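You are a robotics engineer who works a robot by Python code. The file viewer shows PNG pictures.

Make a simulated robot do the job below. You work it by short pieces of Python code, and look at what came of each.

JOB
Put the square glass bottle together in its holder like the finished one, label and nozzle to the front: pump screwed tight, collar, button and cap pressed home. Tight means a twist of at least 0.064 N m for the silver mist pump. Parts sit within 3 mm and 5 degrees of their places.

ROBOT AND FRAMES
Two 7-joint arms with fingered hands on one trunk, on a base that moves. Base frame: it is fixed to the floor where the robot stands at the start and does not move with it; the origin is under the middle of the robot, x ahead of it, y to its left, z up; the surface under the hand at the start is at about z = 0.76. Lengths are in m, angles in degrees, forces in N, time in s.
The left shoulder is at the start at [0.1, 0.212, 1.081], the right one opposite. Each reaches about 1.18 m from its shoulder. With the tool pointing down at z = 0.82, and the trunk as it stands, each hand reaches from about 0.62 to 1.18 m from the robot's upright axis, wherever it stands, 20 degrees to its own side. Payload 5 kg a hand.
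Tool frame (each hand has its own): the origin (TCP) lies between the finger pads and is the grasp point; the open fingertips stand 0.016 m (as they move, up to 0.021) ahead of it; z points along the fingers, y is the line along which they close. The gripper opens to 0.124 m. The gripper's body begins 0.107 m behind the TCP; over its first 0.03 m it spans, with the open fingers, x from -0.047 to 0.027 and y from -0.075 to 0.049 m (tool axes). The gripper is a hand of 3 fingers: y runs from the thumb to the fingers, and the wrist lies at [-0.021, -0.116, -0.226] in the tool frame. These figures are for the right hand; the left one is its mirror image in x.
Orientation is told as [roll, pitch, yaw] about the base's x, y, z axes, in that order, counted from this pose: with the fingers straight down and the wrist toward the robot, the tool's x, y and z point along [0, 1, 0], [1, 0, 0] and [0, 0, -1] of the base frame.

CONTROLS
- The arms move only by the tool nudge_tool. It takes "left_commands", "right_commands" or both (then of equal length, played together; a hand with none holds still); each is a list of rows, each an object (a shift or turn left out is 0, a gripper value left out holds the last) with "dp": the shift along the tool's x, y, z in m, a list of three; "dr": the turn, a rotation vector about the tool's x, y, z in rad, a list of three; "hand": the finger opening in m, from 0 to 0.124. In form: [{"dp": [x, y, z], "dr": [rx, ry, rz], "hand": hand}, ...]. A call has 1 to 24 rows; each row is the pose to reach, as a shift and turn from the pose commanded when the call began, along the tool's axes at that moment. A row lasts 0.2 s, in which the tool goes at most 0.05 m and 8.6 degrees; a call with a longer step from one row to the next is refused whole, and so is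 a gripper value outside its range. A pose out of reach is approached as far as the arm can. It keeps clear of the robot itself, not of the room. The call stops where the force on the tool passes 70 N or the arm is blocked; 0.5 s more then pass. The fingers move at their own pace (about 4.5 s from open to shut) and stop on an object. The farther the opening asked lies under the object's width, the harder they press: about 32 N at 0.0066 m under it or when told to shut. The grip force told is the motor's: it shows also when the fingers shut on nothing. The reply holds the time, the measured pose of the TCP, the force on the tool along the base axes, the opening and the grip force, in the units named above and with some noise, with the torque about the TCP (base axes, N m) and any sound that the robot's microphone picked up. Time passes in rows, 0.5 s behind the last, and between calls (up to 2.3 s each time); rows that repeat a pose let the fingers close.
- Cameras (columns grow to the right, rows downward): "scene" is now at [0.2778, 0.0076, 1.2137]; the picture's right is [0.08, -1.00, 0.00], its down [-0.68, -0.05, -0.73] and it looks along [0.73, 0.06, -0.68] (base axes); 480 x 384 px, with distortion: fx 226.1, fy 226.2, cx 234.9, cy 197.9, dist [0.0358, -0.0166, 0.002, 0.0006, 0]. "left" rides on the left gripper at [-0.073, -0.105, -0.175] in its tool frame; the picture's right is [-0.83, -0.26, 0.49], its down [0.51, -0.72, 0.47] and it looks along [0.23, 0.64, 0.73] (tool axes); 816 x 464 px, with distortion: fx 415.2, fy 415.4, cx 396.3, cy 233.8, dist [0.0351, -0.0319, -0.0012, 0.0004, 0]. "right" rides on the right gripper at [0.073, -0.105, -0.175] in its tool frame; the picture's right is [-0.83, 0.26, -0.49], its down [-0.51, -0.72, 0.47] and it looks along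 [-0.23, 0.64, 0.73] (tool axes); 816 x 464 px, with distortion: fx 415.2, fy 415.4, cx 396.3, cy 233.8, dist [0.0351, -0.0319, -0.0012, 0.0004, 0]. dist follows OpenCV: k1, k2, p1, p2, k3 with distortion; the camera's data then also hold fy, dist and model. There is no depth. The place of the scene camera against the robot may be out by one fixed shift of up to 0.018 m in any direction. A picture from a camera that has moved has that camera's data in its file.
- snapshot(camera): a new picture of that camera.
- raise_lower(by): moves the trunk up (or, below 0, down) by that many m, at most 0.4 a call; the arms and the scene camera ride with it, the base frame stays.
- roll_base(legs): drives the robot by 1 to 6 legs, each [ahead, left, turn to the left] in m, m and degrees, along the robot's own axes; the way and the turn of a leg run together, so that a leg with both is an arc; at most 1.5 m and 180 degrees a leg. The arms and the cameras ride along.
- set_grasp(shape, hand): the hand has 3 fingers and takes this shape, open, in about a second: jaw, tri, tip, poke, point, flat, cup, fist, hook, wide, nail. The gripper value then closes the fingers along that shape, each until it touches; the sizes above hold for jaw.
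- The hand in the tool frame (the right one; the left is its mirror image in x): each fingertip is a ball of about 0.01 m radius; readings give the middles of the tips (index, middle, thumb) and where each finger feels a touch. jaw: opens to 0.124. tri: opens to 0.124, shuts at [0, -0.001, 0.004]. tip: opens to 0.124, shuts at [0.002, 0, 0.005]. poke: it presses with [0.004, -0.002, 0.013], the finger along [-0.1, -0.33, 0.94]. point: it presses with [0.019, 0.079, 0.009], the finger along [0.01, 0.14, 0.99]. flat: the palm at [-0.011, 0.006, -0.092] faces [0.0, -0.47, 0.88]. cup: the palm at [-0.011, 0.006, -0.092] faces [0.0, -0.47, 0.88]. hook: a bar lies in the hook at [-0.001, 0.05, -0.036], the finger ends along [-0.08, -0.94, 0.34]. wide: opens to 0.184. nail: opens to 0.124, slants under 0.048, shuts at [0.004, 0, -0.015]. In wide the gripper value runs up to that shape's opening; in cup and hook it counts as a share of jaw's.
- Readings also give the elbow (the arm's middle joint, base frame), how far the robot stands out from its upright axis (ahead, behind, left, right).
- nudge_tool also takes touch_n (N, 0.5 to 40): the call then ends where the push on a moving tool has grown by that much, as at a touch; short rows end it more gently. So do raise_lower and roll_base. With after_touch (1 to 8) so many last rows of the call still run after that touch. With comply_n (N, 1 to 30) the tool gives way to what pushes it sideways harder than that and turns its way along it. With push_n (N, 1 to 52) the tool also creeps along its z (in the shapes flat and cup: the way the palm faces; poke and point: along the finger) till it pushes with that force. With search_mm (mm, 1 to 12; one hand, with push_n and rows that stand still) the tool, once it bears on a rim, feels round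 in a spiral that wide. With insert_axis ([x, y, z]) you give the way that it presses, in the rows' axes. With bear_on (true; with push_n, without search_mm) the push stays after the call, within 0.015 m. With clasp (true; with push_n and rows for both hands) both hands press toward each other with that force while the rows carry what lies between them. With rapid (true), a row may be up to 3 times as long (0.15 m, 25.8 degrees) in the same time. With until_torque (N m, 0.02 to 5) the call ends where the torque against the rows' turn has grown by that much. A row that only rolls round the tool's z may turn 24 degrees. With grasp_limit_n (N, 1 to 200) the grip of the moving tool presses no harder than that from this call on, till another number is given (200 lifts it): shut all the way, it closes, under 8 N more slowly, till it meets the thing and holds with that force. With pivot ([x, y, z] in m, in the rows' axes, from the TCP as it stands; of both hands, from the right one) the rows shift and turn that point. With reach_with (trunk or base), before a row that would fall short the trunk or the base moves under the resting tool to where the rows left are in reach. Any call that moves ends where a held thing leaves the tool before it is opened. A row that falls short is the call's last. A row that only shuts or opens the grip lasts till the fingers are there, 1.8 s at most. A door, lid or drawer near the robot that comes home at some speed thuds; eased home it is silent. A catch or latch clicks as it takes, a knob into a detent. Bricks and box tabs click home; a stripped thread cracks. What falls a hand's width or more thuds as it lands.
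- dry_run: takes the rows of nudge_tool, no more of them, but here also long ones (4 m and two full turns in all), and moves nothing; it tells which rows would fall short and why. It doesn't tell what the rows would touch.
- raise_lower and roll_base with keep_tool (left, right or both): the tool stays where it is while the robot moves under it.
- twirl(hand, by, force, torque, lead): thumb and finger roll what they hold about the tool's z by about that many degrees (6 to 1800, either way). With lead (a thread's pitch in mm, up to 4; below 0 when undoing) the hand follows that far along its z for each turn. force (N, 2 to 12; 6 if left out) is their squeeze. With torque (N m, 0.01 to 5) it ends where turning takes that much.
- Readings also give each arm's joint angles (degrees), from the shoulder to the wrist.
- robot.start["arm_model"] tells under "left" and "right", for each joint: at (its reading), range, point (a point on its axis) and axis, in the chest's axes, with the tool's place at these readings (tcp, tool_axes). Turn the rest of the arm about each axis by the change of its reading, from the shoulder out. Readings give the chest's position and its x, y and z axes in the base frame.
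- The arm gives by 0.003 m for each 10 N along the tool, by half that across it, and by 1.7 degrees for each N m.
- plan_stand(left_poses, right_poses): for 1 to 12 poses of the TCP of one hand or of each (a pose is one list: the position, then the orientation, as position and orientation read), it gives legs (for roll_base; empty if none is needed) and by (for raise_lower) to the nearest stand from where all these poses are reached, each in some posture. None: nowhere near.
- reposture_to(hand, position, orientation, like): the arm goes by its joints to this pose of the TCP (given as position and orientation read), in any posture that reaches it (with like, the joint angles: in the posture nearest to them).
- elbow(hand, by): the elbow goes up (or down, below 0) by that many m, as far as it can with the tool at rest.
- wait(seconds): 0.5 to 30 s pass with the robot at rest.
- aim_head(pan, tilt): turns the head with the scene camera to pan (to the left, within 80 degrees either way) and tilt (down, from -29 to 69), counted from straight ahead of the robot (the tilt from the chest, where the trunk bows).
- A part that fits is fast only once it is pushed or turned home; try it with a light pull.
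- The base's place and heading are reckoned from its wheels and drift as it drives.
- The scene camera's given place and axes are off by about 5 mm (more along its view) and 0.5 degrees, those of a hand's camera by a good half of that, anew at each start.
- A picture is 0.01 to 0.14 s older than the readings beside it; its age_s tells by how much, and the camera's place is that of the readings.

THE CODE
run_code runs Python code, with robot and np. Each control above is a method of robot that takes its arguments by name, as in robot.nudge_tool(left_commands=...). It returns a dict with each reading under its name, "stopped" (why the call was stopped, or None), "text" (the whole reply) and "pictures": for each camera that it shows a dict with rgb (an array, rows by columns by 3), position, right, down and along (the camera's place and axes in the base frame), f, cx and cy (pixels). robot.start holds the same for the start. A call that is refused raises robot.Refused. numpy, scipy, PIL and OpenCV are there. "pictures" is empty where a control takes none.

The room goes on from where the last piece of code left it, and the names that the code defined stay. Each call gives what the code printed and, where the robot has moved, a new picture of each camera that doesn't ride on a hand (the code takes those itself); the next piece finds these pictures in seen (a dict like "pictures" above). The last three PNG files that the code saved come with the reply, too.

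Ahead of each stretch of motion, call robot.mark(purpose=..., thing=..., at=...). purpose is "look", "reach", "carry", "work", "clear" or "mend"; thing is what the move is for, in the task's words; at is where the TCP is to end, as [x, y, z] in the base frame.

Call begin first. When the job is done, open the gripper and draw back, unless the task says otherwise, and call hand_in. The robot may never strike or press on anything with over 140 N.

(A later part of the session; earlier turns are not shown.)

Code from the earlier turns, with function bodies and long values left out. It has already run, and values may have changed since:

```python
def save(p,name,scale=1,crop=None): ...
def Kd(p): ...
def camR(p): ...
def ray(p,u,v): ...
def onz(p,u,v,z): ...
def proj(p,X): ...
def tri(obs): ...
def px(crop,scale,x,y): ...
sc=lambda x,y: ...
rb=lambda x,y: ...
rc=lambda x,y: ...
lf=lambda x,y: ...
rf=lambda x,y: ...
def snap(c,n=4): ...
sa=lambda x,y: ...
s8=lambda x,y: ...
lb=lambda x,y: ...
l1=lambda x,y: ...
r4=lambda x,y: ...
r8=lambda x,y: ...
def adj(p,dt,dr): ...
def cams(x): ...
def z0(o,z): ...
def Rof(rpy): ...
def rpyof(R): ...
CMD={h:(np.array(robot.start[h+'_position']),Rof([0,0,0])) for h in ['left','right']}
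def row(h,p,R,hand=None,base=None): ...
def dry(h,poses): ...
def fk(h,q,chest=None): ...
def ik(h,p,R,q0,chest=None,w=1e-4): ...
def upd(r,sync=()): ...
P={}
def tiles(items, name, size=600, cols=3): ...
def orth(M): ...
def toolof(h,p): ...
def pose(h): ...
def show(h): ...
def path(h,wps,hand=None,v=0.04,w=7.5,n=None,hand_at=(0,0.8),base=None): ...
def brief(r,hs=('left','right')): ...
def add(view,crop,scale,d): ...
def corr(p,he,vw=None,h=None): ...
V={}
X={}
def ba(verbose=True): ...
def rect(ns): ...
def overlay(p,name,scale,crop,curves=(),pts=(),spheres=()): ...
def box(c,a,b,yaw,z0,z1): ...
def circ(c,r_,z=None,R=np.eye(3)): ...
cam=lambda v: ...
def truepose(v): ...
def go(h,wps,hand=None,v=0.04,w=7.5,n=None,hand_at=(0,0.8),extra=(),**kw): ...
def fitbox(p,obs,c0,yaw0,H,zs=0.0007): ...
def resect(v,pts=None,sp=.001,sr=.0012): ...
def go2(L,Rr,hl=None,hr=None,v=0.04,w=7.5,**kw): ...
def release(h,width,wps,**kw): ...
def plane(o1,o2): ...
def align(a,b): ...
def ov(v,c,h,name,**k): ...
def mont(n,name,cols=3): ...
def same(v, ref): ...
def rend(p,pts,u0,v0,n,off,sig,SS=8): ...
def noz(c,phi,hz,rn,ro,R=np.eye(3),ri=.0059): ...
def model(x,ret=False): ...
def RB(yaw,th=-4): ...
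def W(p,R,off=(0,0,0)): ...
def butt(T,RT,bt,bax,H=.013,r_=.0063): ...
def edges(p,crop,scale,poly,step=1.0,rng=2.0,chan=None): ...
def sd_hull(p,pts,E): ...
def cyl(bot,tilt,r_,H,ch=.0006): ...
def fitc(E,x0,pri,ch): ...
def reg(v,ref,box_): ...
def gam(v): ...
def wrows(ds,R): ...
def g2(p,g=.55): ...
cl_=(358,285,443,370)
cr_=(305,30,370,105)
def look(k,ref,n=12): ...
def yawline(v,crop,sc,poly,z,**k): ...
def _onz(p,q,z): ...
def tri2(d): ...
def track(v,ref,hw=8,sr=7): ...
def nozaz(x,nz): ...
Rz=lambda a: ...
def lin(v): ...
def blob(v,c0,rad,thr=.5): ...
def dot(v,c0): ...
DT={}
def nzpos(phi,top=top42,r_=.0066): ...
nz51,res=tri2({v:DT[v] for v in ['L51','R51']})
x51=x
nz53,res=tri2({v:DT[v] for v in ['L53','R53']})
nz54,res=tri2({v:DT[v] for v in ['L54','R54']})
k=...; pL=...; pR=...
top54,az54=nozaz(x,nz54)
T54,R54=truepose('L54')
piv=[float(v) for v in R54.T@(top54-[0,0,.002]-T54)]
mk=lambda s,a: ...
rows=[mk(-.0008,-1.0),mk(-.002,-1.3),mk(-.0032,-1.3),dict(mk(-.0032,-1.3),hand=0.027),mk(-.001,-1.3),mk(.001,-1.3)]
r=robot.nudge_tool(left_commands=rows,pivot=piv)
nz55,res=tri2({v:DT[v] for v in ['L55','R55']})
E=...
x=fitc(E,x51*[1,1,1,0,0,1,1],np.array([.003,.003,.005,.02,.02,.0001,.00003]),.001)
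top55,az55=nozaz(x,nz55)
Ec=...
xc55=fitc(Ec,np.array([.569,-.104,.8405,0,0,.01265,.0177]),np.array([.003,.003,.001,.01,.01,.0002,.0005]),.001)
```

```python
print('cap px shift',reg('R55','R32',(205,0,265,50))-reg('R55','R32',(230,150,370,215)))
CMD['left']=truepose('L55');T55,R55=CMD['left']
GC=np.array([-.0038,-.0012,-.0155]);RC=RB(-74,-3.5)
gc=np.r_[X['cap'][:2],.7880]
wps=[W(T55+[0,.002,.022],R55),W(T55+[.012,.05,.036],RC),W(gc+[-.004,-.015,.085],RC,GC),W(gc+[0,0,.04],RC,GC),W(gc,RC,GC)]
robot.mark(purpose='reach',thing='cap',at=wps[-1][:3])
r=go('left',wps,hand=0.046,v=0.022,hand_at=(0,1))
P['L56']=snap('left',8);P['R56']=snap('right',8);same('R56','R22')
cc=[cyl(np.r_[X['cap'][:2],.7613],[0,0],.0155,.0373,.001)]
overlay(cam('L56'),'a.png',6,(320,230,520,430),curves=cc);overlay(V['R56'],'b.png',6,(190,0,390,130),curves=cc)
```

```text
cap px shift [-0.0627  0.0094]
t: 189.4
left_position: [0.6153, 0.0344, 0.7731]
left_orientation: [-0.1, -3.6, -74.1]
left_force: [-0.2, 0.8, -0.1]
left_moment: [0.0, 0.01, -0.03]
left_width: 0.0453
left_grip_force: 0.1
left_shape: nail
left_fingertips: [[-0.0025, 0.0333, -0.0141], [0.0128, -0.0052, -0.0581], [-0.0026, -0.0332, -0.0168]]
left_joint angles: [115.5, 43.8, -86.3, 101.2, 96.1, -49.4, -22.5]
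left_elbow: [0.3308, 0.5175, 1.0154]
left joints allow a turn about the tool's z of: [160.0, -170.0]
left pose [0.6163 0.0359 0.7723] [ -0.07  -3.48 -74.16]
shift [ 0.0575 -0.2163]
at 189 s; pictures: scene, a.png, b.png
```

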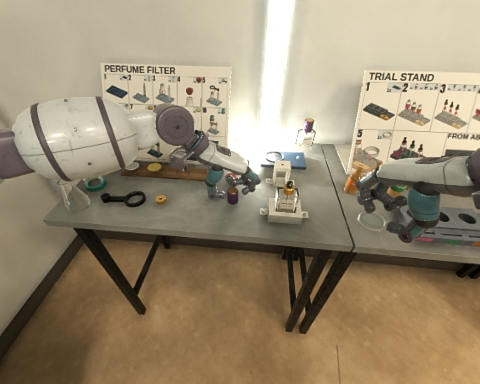

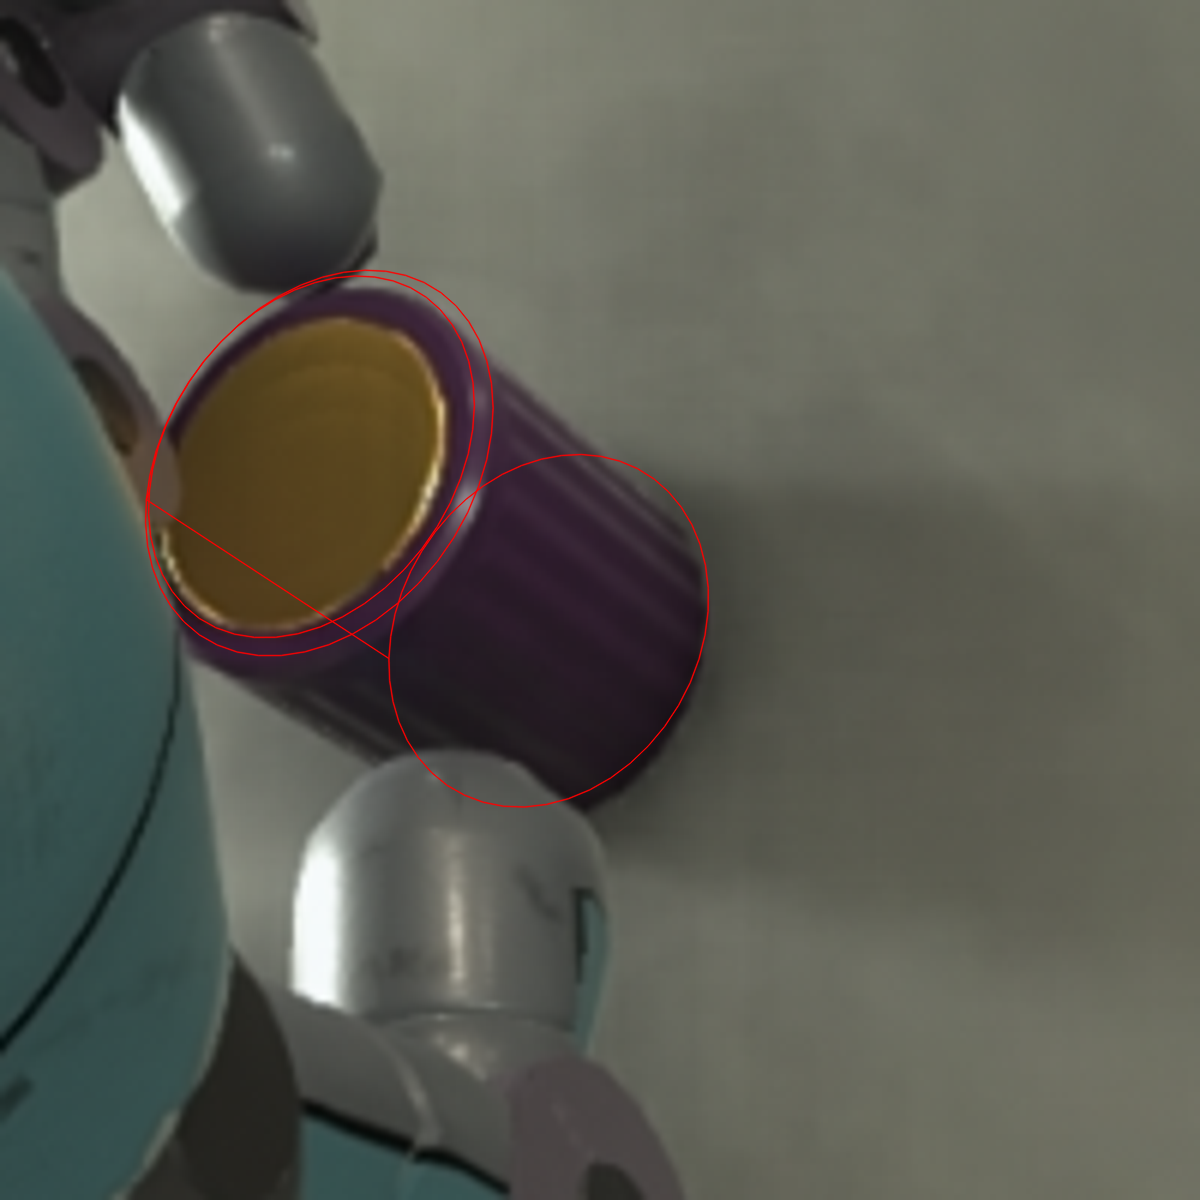

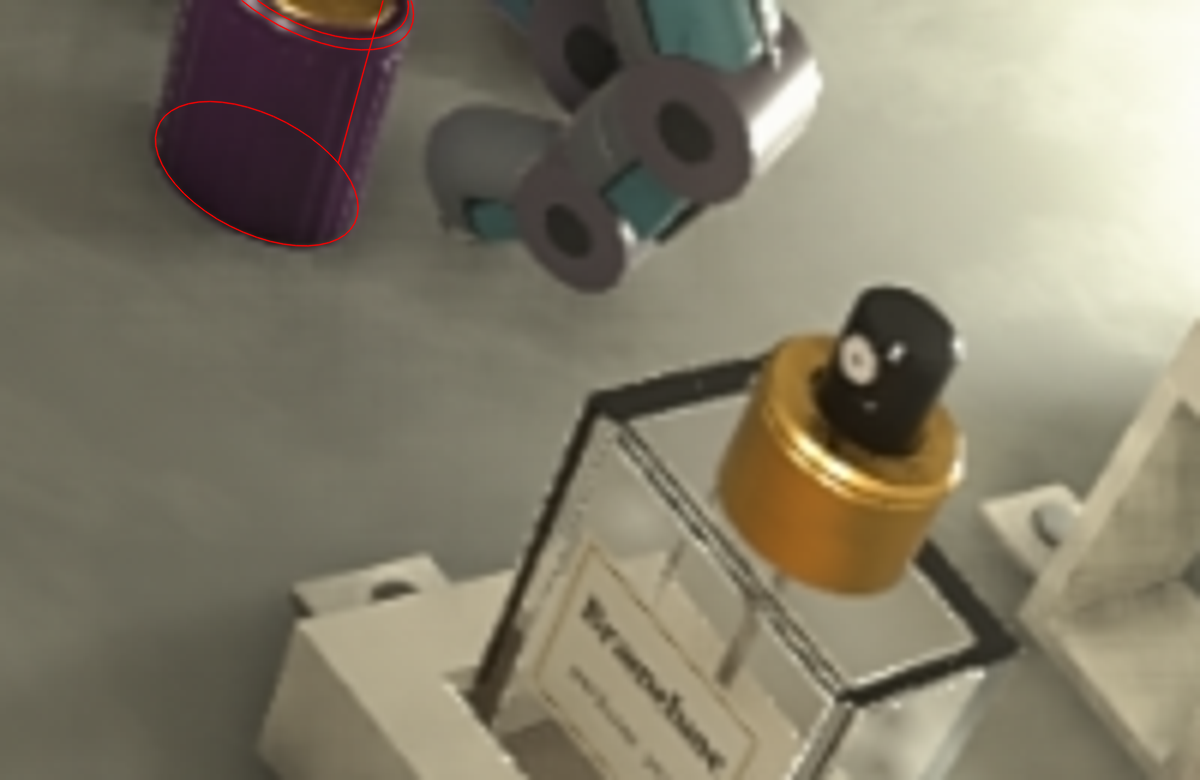

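```python
V['L56']=cam('L56');o=(320,230)
E={'L56':np.r_[edges(P['L56'],o,6,[(185,415),(225,358),(275,315)],rng=1.5),edges(P['L56'],o,6,[(355,287),(405,292),(450,320),(500,368),(670,515),(700,570),(705,640),(680,720),(635,780),(590,808)],rng=1.5),edges(P['L56'],o,6,[(195,658),(375,762)],rng=1.5)]}
x=fitc(E,np.r_[X['cap'][:2],.7613,0,0,.0155,.0368],np.array([.003,.003,.0007,.005,.005,.0004,.0007]),.001)
T,R=toolof('left',P['L56']);q=R.T@(x[:3]+[0,0,.0267]-T);print('grip point in tool',q)
E={'R56':edges(P['R56'],(190,0),6,[(182,52),(157,140),(170,188),(225,230),(295,247),(345,232),(362,195),(398,60)],rng=1.5)}
x2=fitc(E,np.r_[X['cap'][:2],.7613,0,0,.0155,.0368],np.array([.003,.003,.0003,.005,.005,.0004,.0007]),.001)
print(DT['R55'],dot('R56',DT['R55'])-reg('R56','R55',(230,150,370,215)))
```

```text
[610.54  38.76 761.38  -3.15  -8.56  15.51  37.66] [0.37 0.33 0.68 5.38 5.87 0.07 0.23] 20.4
grip point in tool [-0.0048 -0.0034 -0.016 ]
[609.17  36.25 761.28   1.1   -0.71  15.29  36.8 ] [0.32 0.34 0.3  4.91 4.74 0.11 0.7 ] 10.2
[332.2188  59.8313] [332.2028  59.641 ]
at 189 s; pictures: none, as the robot has not moved
```

```python
d=[-.001,-.002,0.]
Tn,Rn=toolof('left',P['L56'])
capg=np.array([.6096,.0365,.7880]);GCa=q-d
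Tn=capg-Rn@GCa
robot.mark(purpose='reach',thing='cap',at=[float(v) for v in Tn])
r=robot.nudge_tool(left_commands=[{'dp':d,'hand':0.04},{'dp':d,'hand':0.0},{'dp':d},{'dp':d}],grasp_limit_n=20);upd(r);brief(r,['left'])
assert 0.02<r['left_width']<0.033 and r['left_grip_force']>10
P['L57']=snap('left',8)
CMD['left']=(Tn,Rn)
ax=np.array([.5688,-.1036]);hb=.7880-.7613
g=lambda x_,y_,zb:W([x_,y_,zb+hb],Rn,GCa)
wps=[g(.6096,.0365,.79),g(.604,.02,.86),g(.588,-.035,.889),g(ax[0]+.003,ax[1]+.01,.888),g(ax[0],ax[1],.876)]
robot.mark(purpose='carry',thing='cap',at=wps[-1][:3])
r=go('left',wps,v=0.02)
P['L58']=snap('left',10);P['R58']=snap('right',10);same('R58','R22')
overlay(cam('L58'),'a.png',5,(320,230,570,464));overlay(V['R58'],'b.png',9,(285,0,415,125))
```

```text
t: 191.6
left_position: [0.6134, 0.0383, 0.7727]
left_orientation: [-0.1, -3.6, -74.1]
left_force: [-0.2, 0.6, -0.4]
left_mean force: [0.11, 0.14, 0.09]
left_moment: [0.03, 0.01, 0.01]
left_width: 0.0244
left_grip_force: 19.7
left_shape: nail
left_fingertips: [[-0.0041, 0.0202, -0.0148], [0.0126, -0.0038, -0.0673], [-0.0047, -0.0238, -0.0179]]
left_touch: [[-0.0039, 0.0151, -0.0144], -, [-0.0039, -0.0169, -0.0158]]
left_joint angles: [115.4, 44.2, -86.3, 101.7, 96.0, -49.4, -22.5]
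left_elbow: [0.3329, 0.5211, 1.0128]
left joints allow a turn about the tool's z of: [160.0, -170.0]
t: 195.3
left_position: [0.5721, -0.1037, 0.889]
left_orientation: [-0.1, -3.6, -74.1]
left_force: [-0.3, -0.5, 0.3]
left_moment: [0.0, 0.0, 0.02]
left_width: 0.0244
left_grip_force: 19.3
left_shape: nail
left_fingertips: [[-0.0041, 0.0202, -0.0148], [0.013, -0.0039, -0.07], [-0.0047, -0.0238, -0.0179]]
left_touch: [[-0.0048, 0.0147, -0.0141], -, [-0.0045, -0.0155, -0.0154]]
left_joint angles: [125.8, 32.3, -85.9, 105.2, 91.7, -53.3, -1.7]
left_elbow: [0.3935, 0.4401, 1.0773]
left joints allow a turn about the tool's z of: [170.0, -200.0]
left pose [ 0.5724 -0.1031  0.8881] [ -0.04  -3.45 -74.08]
shift [ 0.0245 -0.0459]
at 195 s; pictures: scene, a.png, b.png
```

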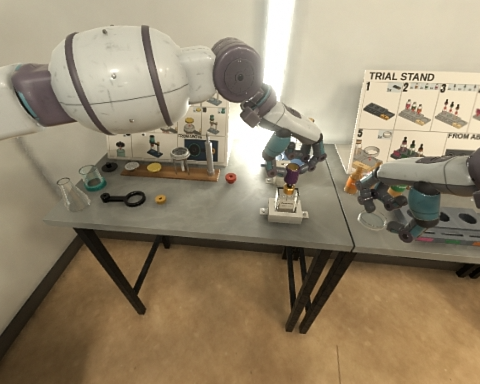

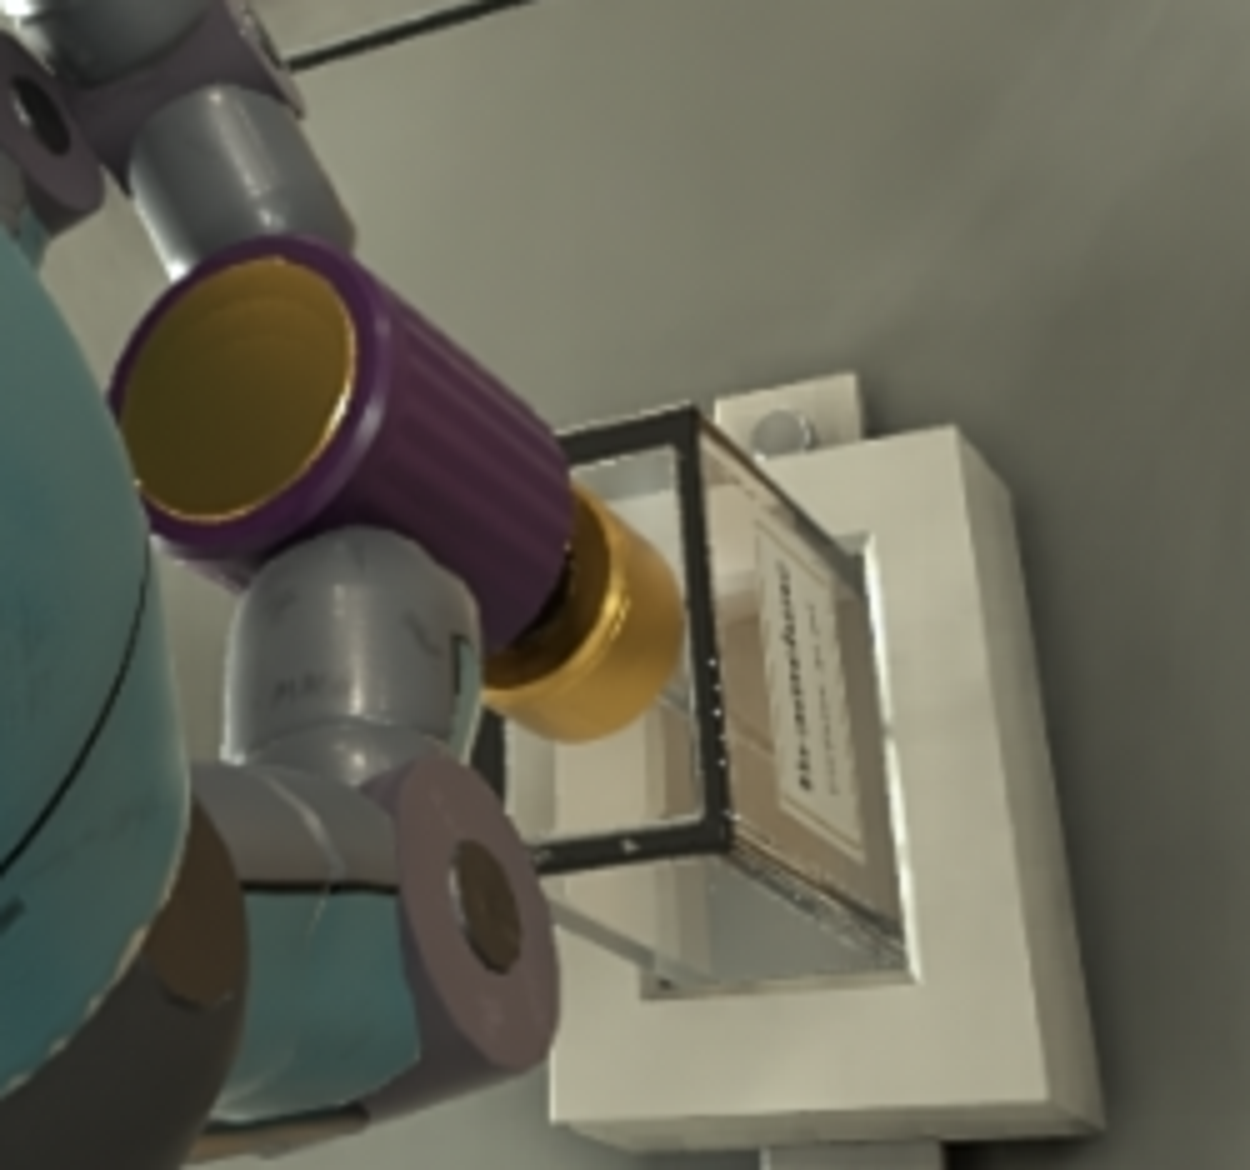

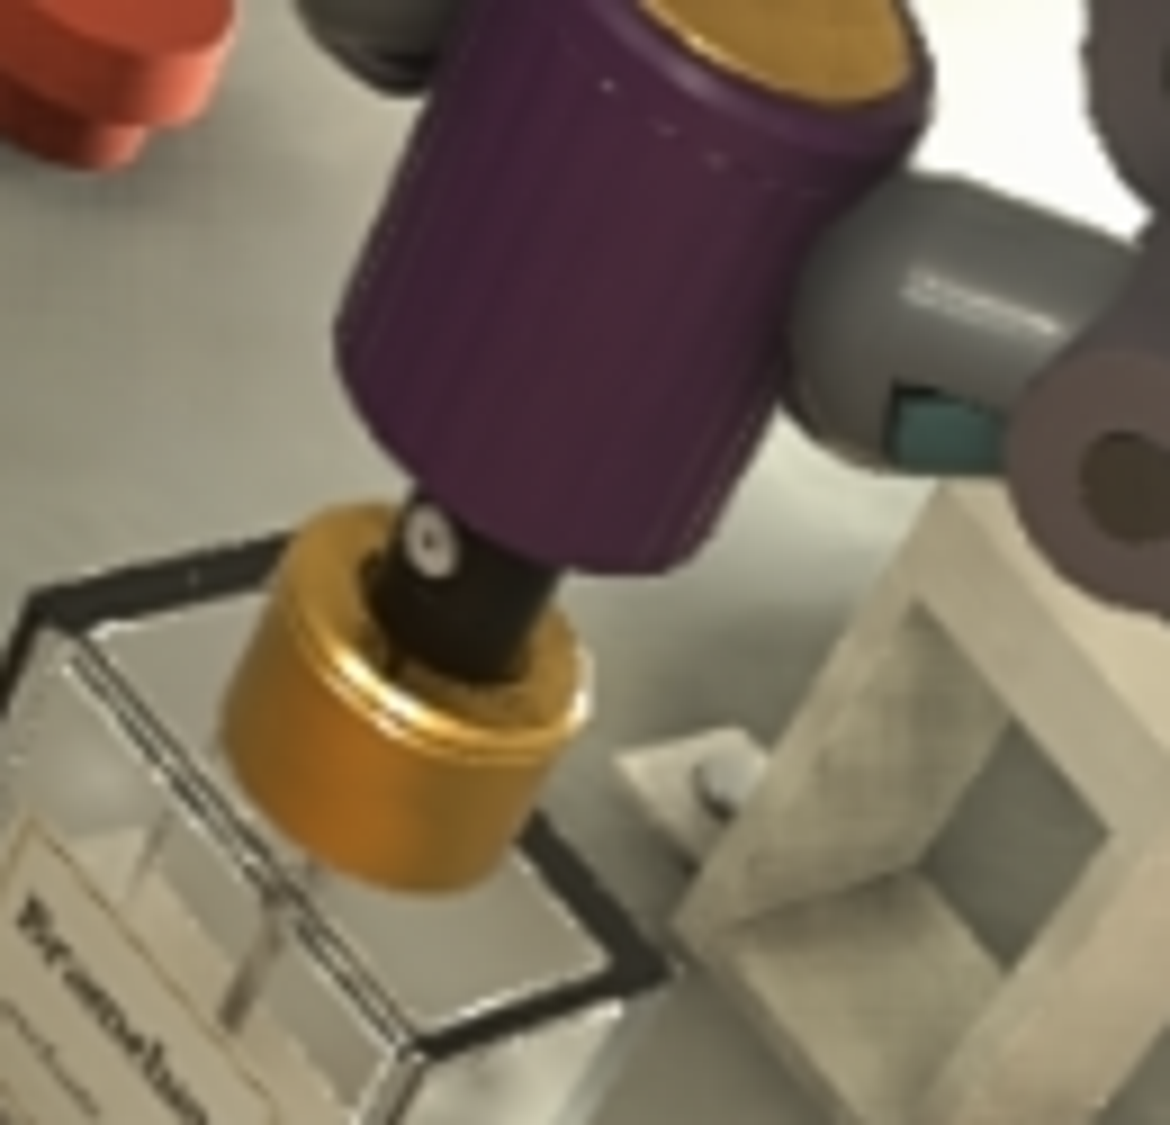

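```python
add('L58',(320,230),5,{'hNL':(1049,1100),'hNR':(953,424),'hFL':(551,1122),'pNL':(922,983),'pNR':(872,532),'pFL':(641,1001),'ht2':(855,372),'ht1':(714,398)})
resect('L58')
o=(320,230);o2=(285,0)
E={'L58':np.r_[edges(P['L58'],o,5,[(108,385),(135,325),(185,270),(245,237),(295,233),(345,255)],rng=1.5),edges(P['L58'],o,5,[(370,275),(545,420)],rng=1.5),edges(P['L58'],o,5,[(568,470),(574,520),(562,575),(530,625),(490,655)],rng=1.5,chan=[0,-.5,1]),edges(P['L58'],o,5,[(165,555),(228,590)],rng=1.5)],
   'R58':np.r_[edges(P['R58'],o2,9,[(432,105),(340,310),(335,360),(360,420),(405,475)],rng=1.5),edges(P['R58'],o2,9,[(440,505),(500,545),(545,565)],rng=1.5),edges(P['R58'],o2,9,[(575,572),(630,577),(680,562),(710,528),(772,412)],rng=1.5),edges(P['R58'],o2,9,[(912,150),(932,100),(930,50),(910,12)],rng=1.5) if False else np.zeros((0,2))]}
x=fitc(E,np.array([.5688,-.1036,.876,0,0,.0154,.037]),np.array([.003,.003,.003,.1,.1,.0003,.0007]),.0015);x58=x
print('collar',np.round(xc55*1e3,2))
Ec={'L58':edges(P['L58'],o,5,[(605,505),(655,548),(680,595),(684,640),(665,690),(625,728),(580,743),(535,732),(495,708)],chan=[.5,.3,-.8]),
    'R58':edges(P['R58'],o2,9,[(385,503),(335,505),(295,535),(255,625),(222,705),(228,765),(275,828),(345,877),(415,895),(470,885),(505,850),(555,750)],chan=[.5,.3,-.8])}
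xc58=fitc(Ec,np.array([.569,-.104,.8405,0,0,.01255,.0177]),np.array([.003,.003,.001,.003,.003,.0002,.0005]),.001)
for v,c,s,n in [('L58',(335,265,465,390),9,'a.png'),('R58',(285,0,415,125),9,'b.png')]:
    overlay(V[v],n,s,c,curves=[cyl(x[:3],x[3:5],x[5],x[6],.0015),cyl(xc58[:3],xc58[3:5],xc58[5],xc58[6],.001)])
```

```text
L58 corr [-0.3 -0.9  0.4  0.5 -0.   0. ] cost 6.5 [ 0.5721 -0.104   0.8885] [ -0.03  -3.42 -74.08]
[ 568.07 -102.87  877.14   -9.15   18.     15.59   38.63] [0.08 0.08 0.07 6.48 6.31 0.04 0.19] 52.0
collar [ 568.74 -103.65  840.81    6.03   12.59   12.47   17.82]
[ 568.71 -103.65  841.11   -1.12    1.21   12.45   17.7 ] [0.06 0.04 0.09 3.2  3.22 0.04 0.2 ] 11.0
at 195 s; pictures: a.png, b.png
```

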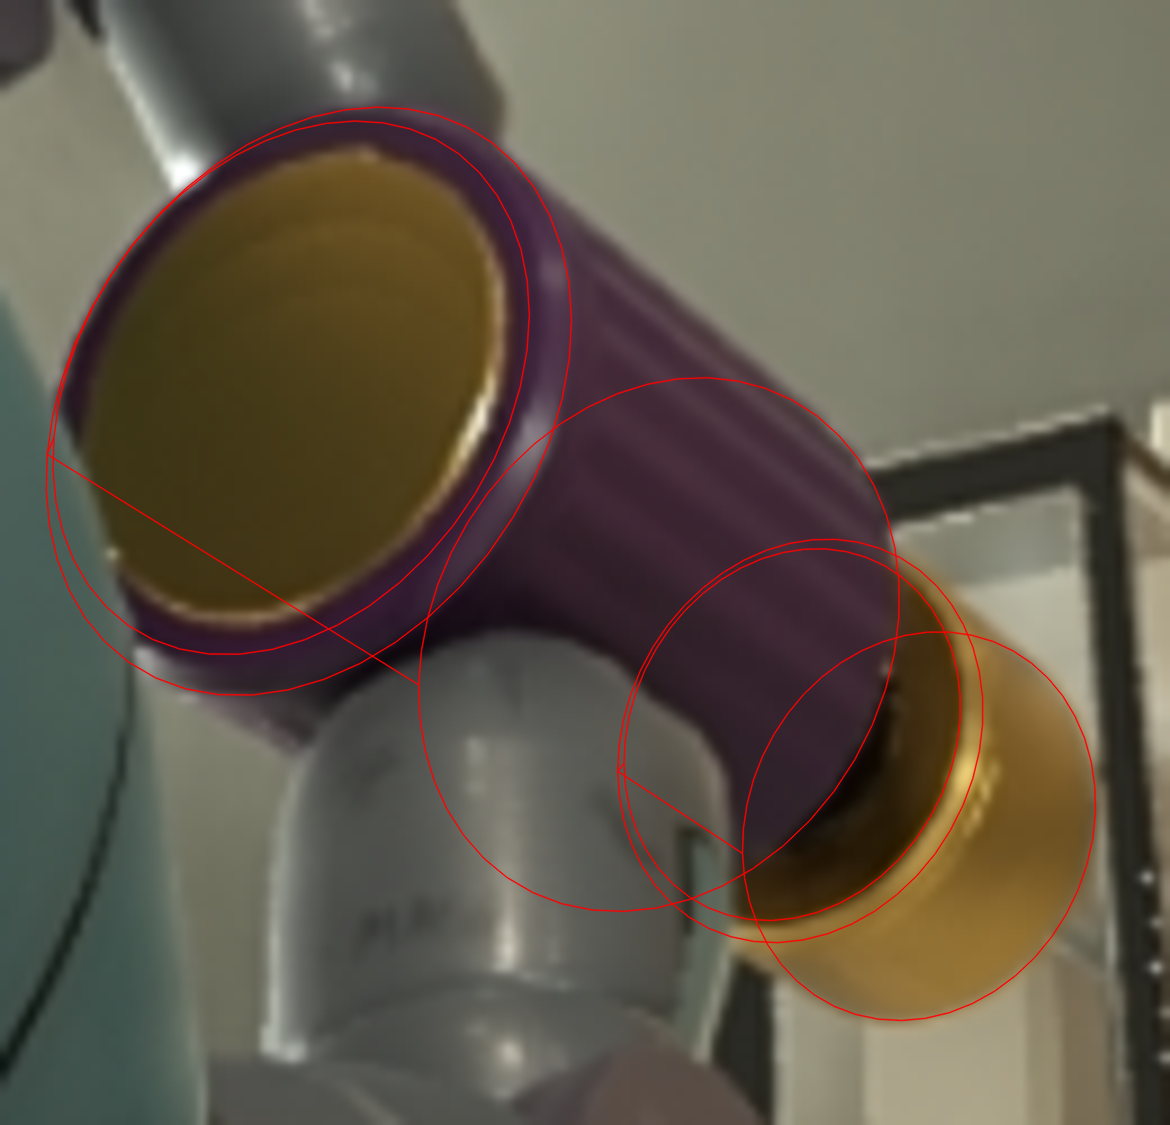

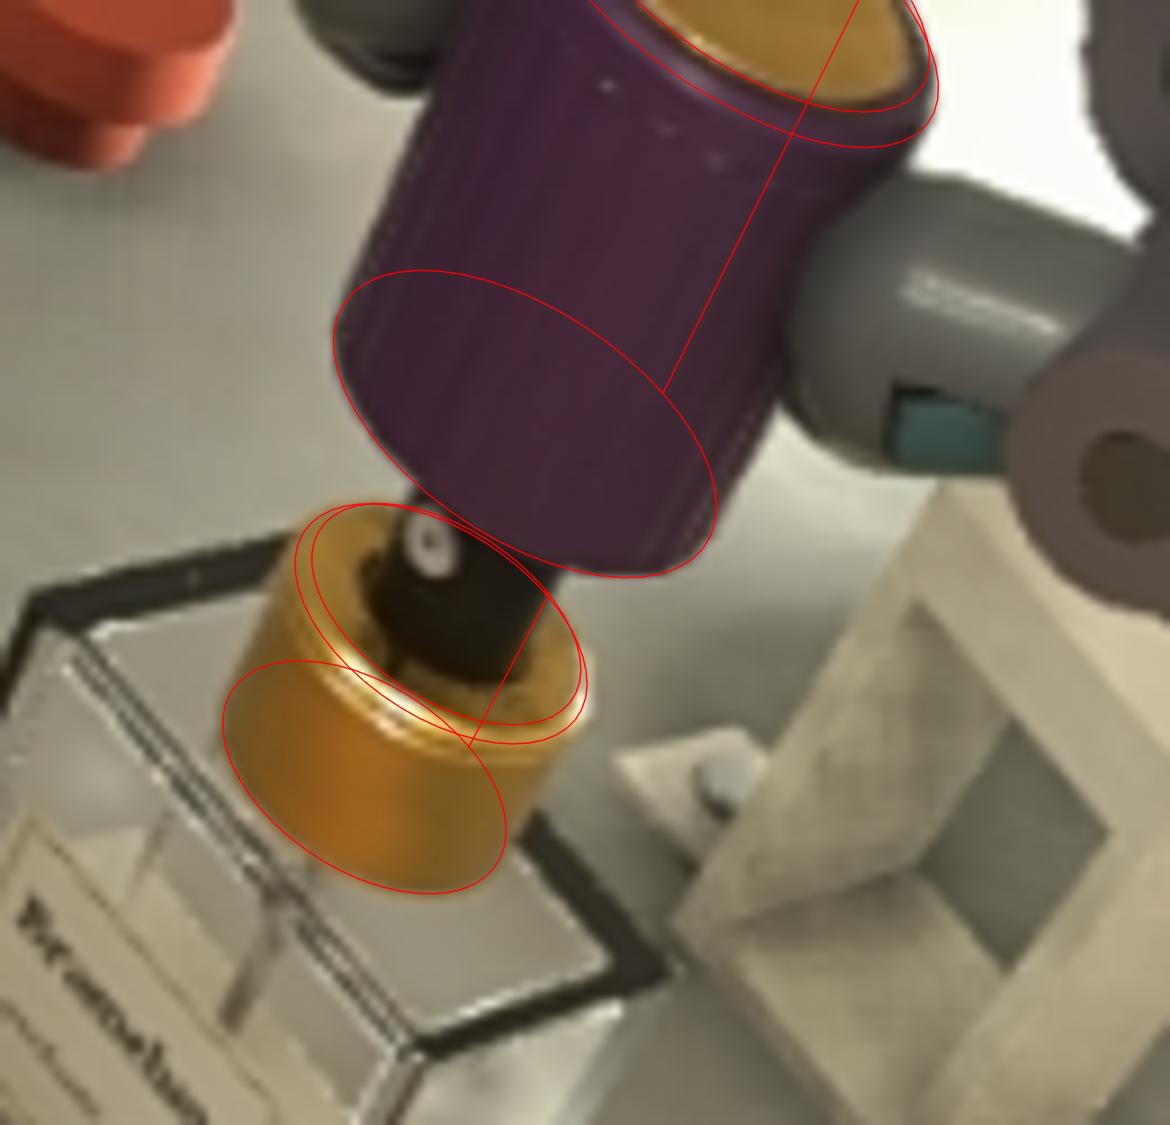

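```python
T58,R58=truepose('L58')
piv=[float(v) for v in R58.T@(x58[:3]-T58)]
rv=np.array([.015,.008,0]);dl=np.array([.00065,-.0008])
zs=[.874,.869,.8645,.8615,.8595,.8575,.8555,.853,.8505,.848,.846,.844,.8425,.841]
rows=[{'dp':[float(v) for v in R58.T@np.r_[dl*min(1,(i+1)/2),z-x58[2]]],'dr':[float(v) for v in R58.T@rv*min(1,(i+1)/3)]} for i,z in enumerate(zs)]
robot.mark(purpose='carry',thing='cap',at=[float(v) for v in T58+np.r_[dl,.843-x58[2]]])
r=robot.nudge_tool(left_commands=rows,pivot=piv,touch_n=3);upd(r);brief(r,['left']);print(r['stopped'])
P['L59']=snap('left',10);P['R59']=snap('right',10);same('R59','R22')
overlay(cam('L59'),'a.png',5,(320,230,570,464));overlay(V['R59'],'b.png',9,(285,0,415,125))
```

```text
t: 197.5
left_position: [0.5729, -0.1038, 0.8671]
left_orientation: [0.0, -2.8, -74.2]
left_force: [0.6, -0.1, 0.7]
left_moment: [0.03, 0.03, -0.01]
left_width: 0.0244
left_grip_force: 20.0
left_shape: nail
left_fingertips: [[-0.0041, 0.0202, -0.0148], [0.013, -0.0039, -0.07], [-0.0047, -0.0238, -0.0179]]
left_touch: [[-0.0039, 0.0154, -0.0142], -, [-0.0035, -0.0166, -0.0155]]
left_joint angles: [124.4, 31.9, -86.6, 104.9, 90.0, -53.0, -1.7]
left_elbow: [0.392, 0.4384, 1.0691]
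left joints allow a turn about the tool's z of: [170.0, -200.0]
stopped in row 9 (left hand): the force on the tool changed by as much as was asked; the commanded pose now lies on the row's line, as far along as the tool got
stopped in row 9 (left hand): the force on the tool changed by as much as was asked; the commanded pose now lies on the row's line, as far along as the tool got
shift [-0.0018 -0.0828]
at 197 s; pictures: scene, a.png, b.png
```

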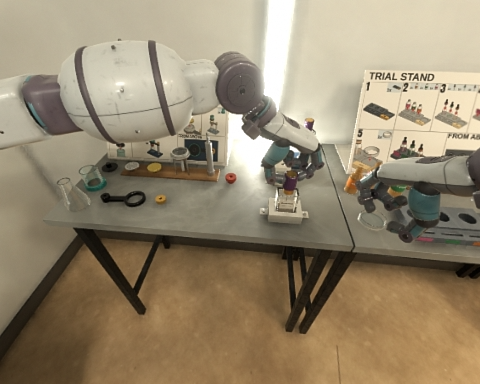

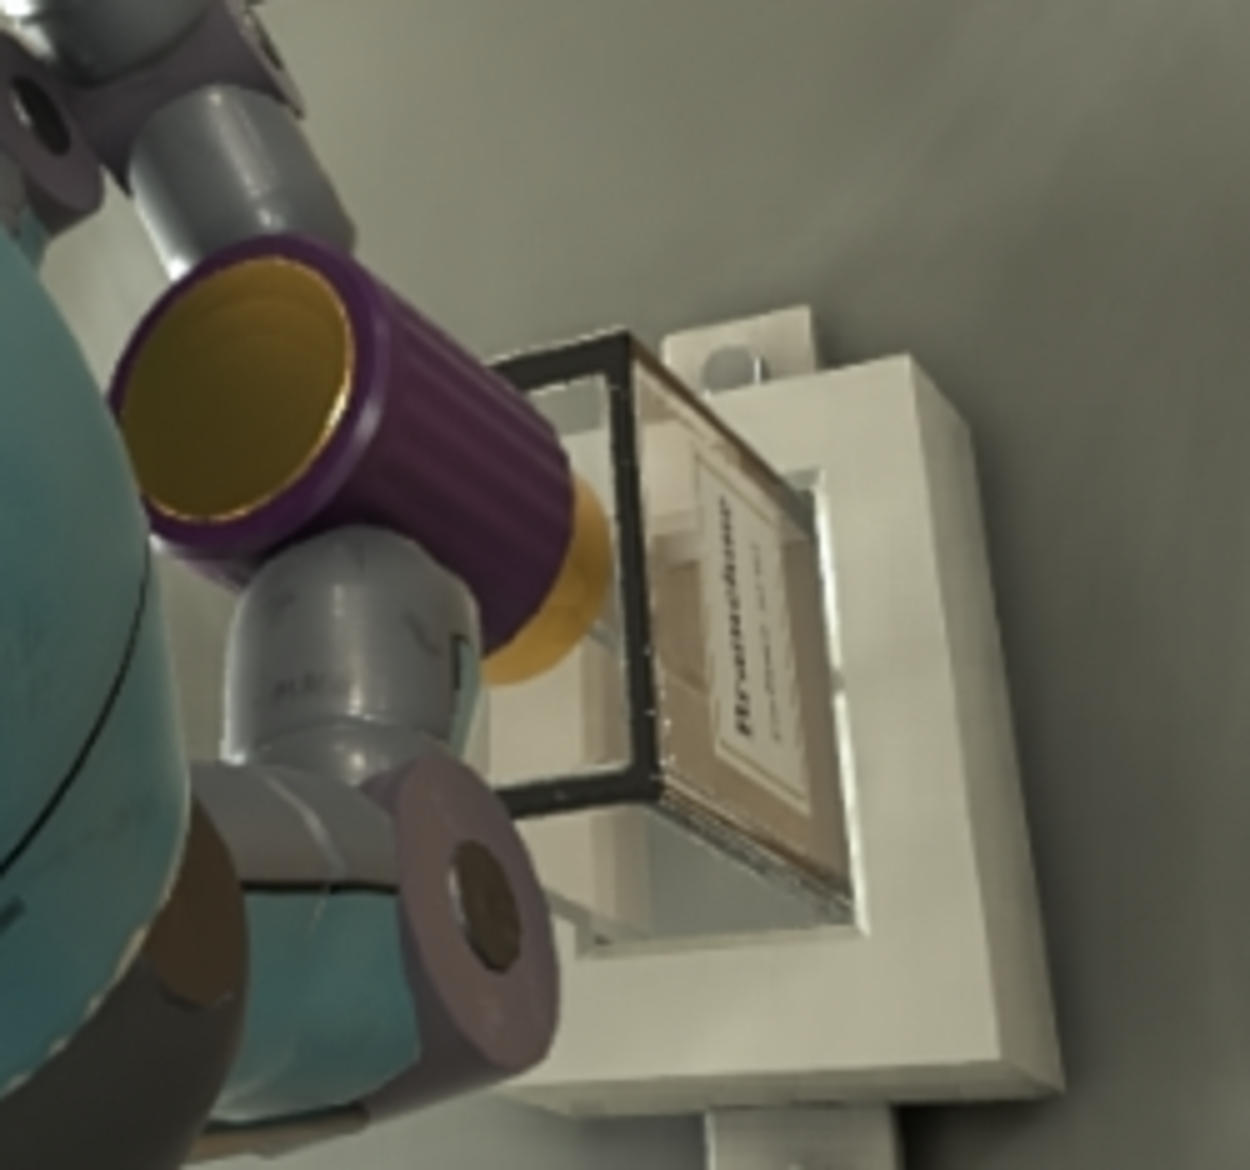

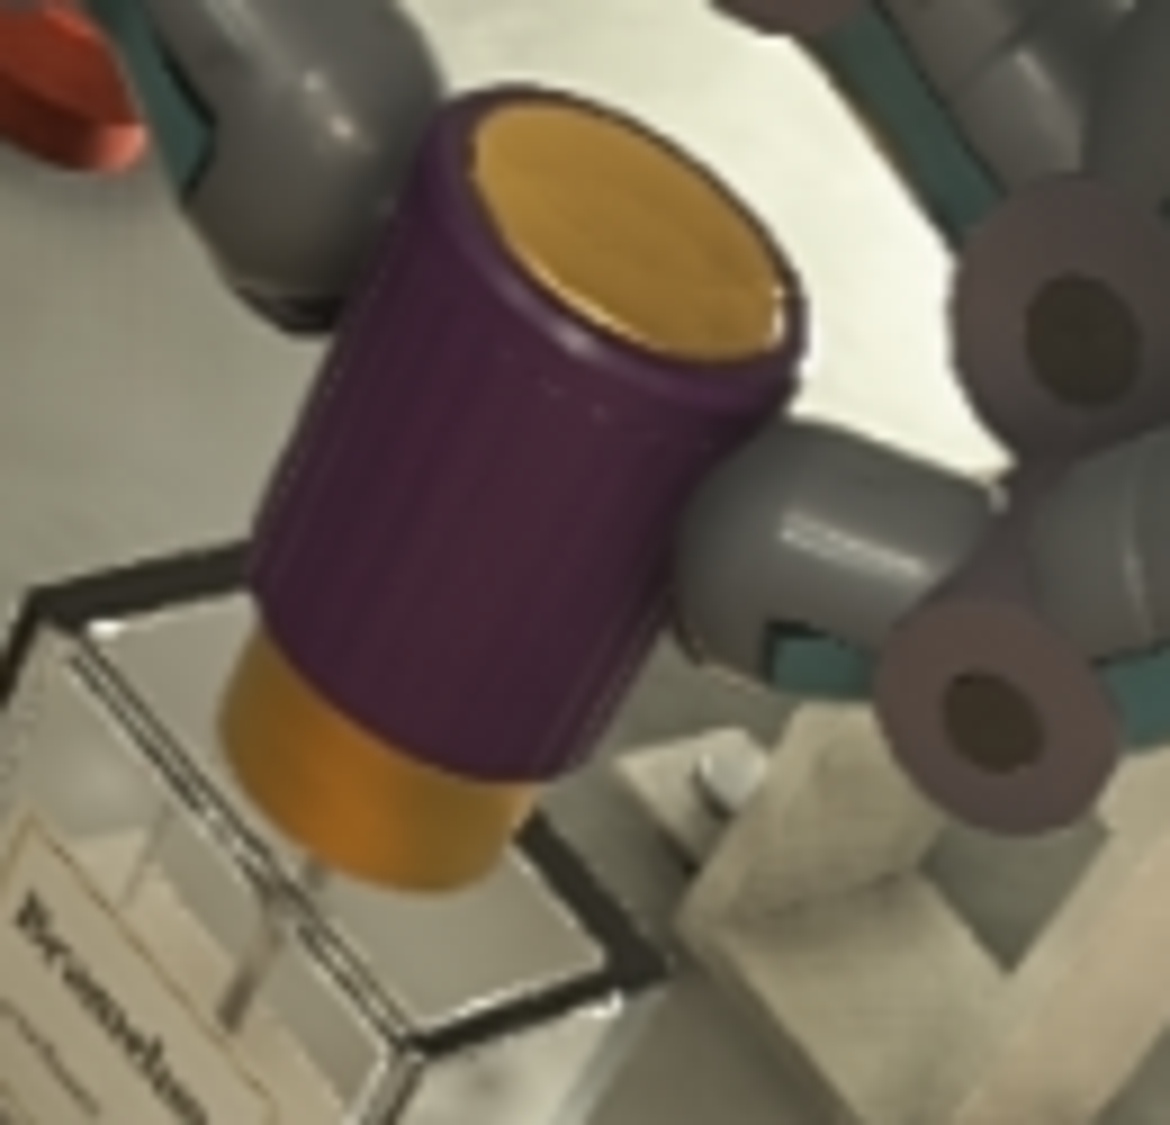

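```python
add('L59',(320,230),5,{'hNL':(1001,1058),'hNR':(907,352),'pNL':(870,936),'pNR':(822,465),'pFL':(575,960),'ht2':(807,303),'ht1':(662,332)})
resect('L59');T59,R59=truepose('L59');print('foot',T59+R59@piv)
robot.mark(purpose='work',thing='cap',at=[float(v) for v in T59+[0,0,-.016]])
r=robot.nudge_tool(left_commands=[{'dp':[0,0,0]} for i in range(18)],push_n=16,insert_axis=[float(v) for v in R59.T@[0,0,-1]]);upd(r);brief(r,['left']);print(r['stopped'])
P['L60']=snap('left',10);P['R60']=snap('right',10);same('R60','R22')
overlay(cam('L60'),'a.png',5,(320,230,570,464));overlay(V['R60'],'b.png',9,(285,0,415,125))
```

```text
L59 corr [-0.9  0.2 -1.2  0.5  0.1  0.2] cost 6.2 [ 0.5734 -0.1042  0.8665] [  0.04  -2.71 -74.11]
foot [ 0.5693 -0.1029  0.8552]
t: 201.2
left_position: [0.5727, -0.103, 0.8509]
left_orientation: [0.1, -2.9, -74.2]
left_force: [0.7, -1.2, 15.9]
left_mean force: [0.11, -1.01, 12.38]
left_moment: [0.02, 0.06, 0.02]
left_width: 0.0261
left_grip_force: 20.3
left_shape: nail
left_fingertips: [[-0.0048, 0.0223, -0.0151], [0.013, -0.0039, -0.07], [-0.0047, -0.0238, -0.0179]]
left_touch: [[-0.0027, 0.0152, -0.0131], -, [-0.0036, -0.016, -0.0132]]
left_joint angles: [122.8, 32.0, -86.8, 104.9, 88.4, -52.1, -1.9]
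left_elbow: [0.3939, 0.4368, 1.056]
left joints allow a turn about the tool's z of: [170.0, -160.0]
heard: snap
None
shift [ 0.2895 -0.0334]
at 201 s; pictures: scene, a.png, b.png
```

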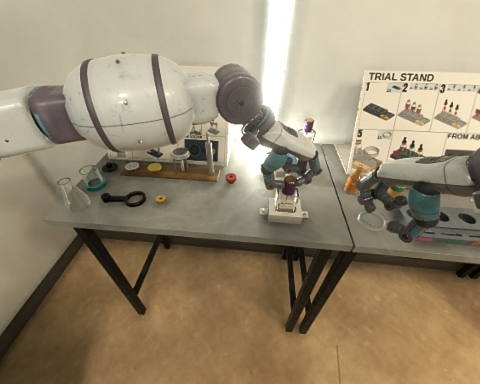

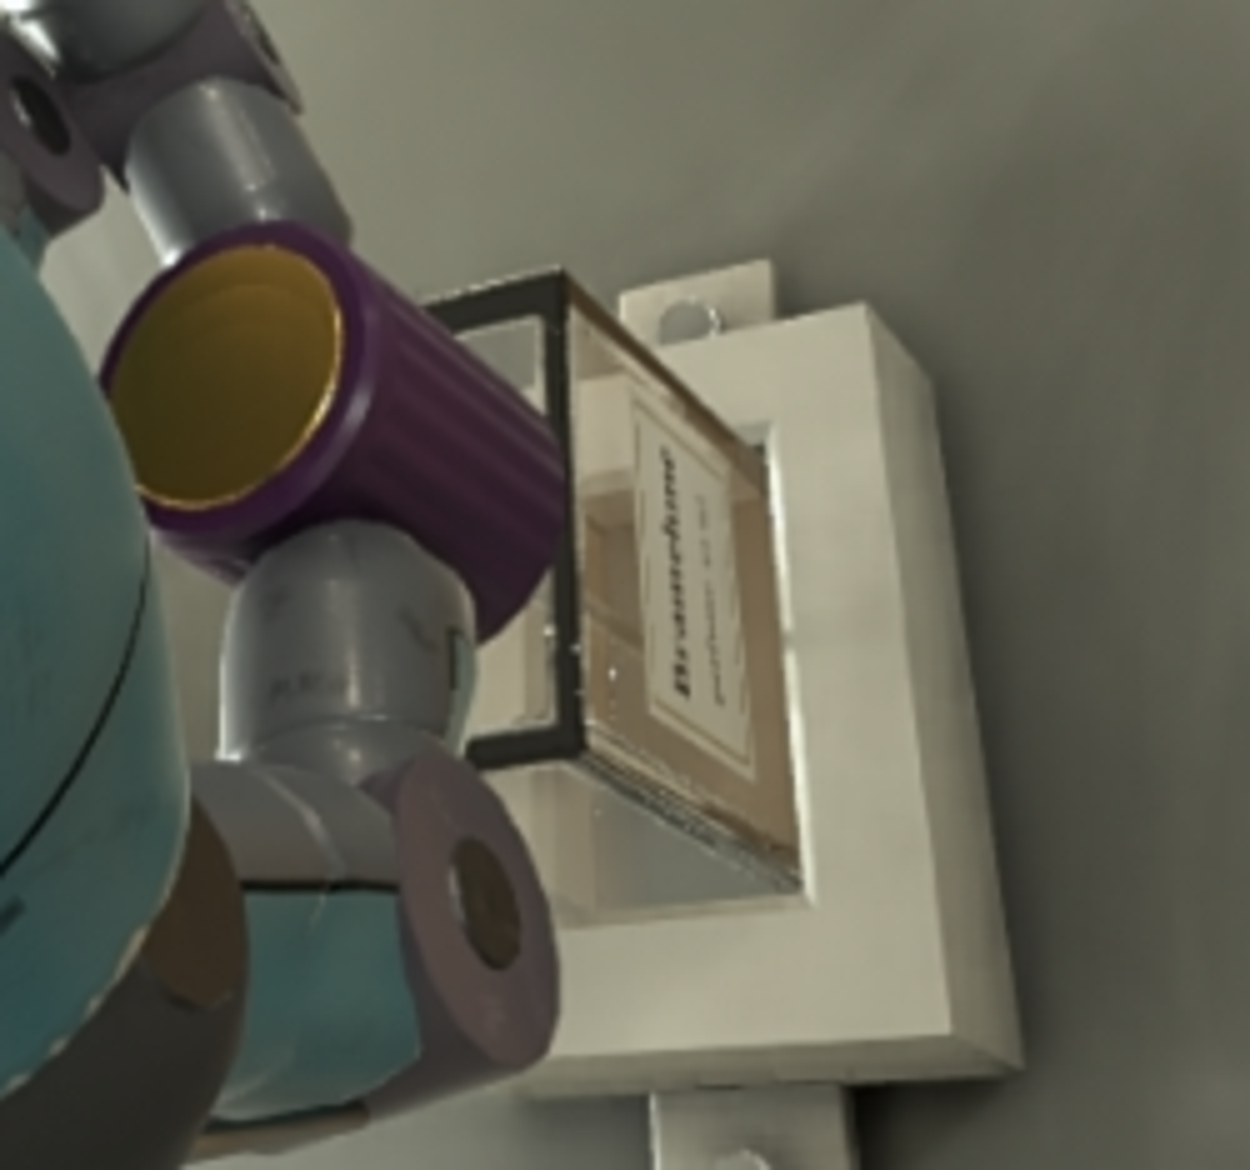

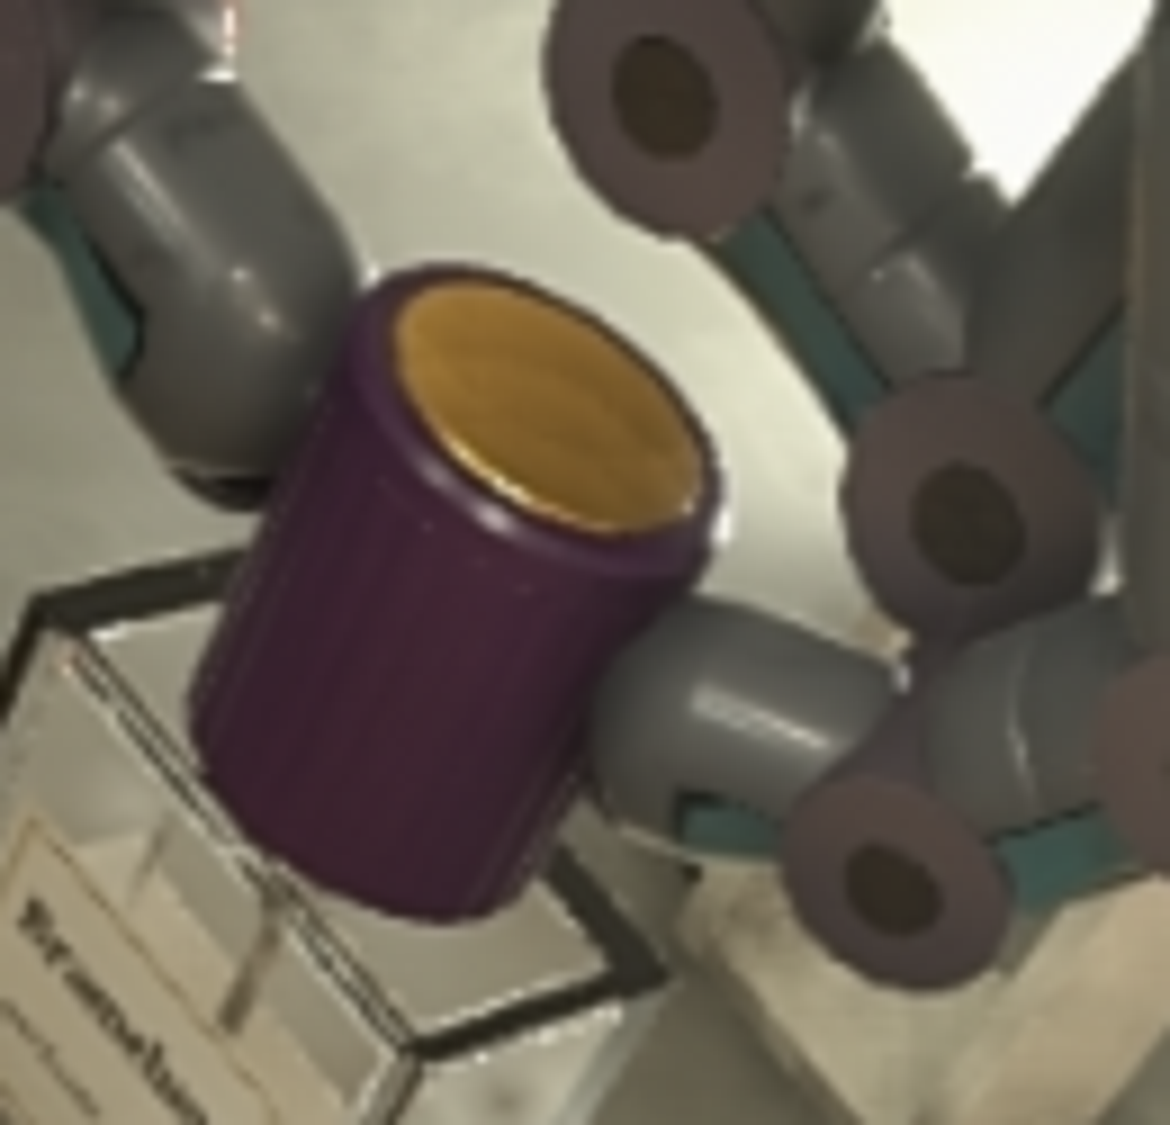

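```python
T60,R60=toolof('left',P['L60'])
robot.mark(purpose='work',thing='cap',at=[float(v) for v in T60+[0,0,.003]])
rows=wrows([[0,-.0005*s/.013,s] for s in (.003,.007,.0105,.0122,.013,.013,.013)],R60)
r=robot.nudge_tool(left_commands=rows);upd(r);brief(r,['left'])
P['L61']=snap('left',10);P['R61']=snap('right',10);same('R61','R22')
overlay(cam('L61'),'a.png',5,(320,230,570,464));overlay(V['R61'],'b.png',9,(285,0,415,125))
```

```text
t: 202.7
left_position: [0.5734, -0.1041, 0.8555]
left_orientation: [0.0, -2.8, -74.1]
left_force: [-0.1, -0.1, -1.4]
left_mean force: [0.15, -0.05, -1.6]
left_moment: [0.01, -0.01, -0.01]
left_width: 0.0242
left_grip_force: 19.6
left_shape: nail
left_fingertips: [[-0.0048, 0.0223, -0.0151], [0.0134, -0.0018, -0.0711], [-0.0035, -0.0235, -0.0165]]
left_touch: [[-0.0044, 0.0151, -0.0136], -, [-0.0044, -0.0161, -0.0167]]
left_joint angles: [123.1, 31.9, -86.4, 104.8, 88.8, -52.8, -1.9]
left_elbow: [0.3966, 0.433, 1.0567]
left joints allow a turn about the tool's z of: [170.0, -200.0]
shift [-0.5855 -0.1139]
at 203 s; pictures: scene, a.png, b.png
```

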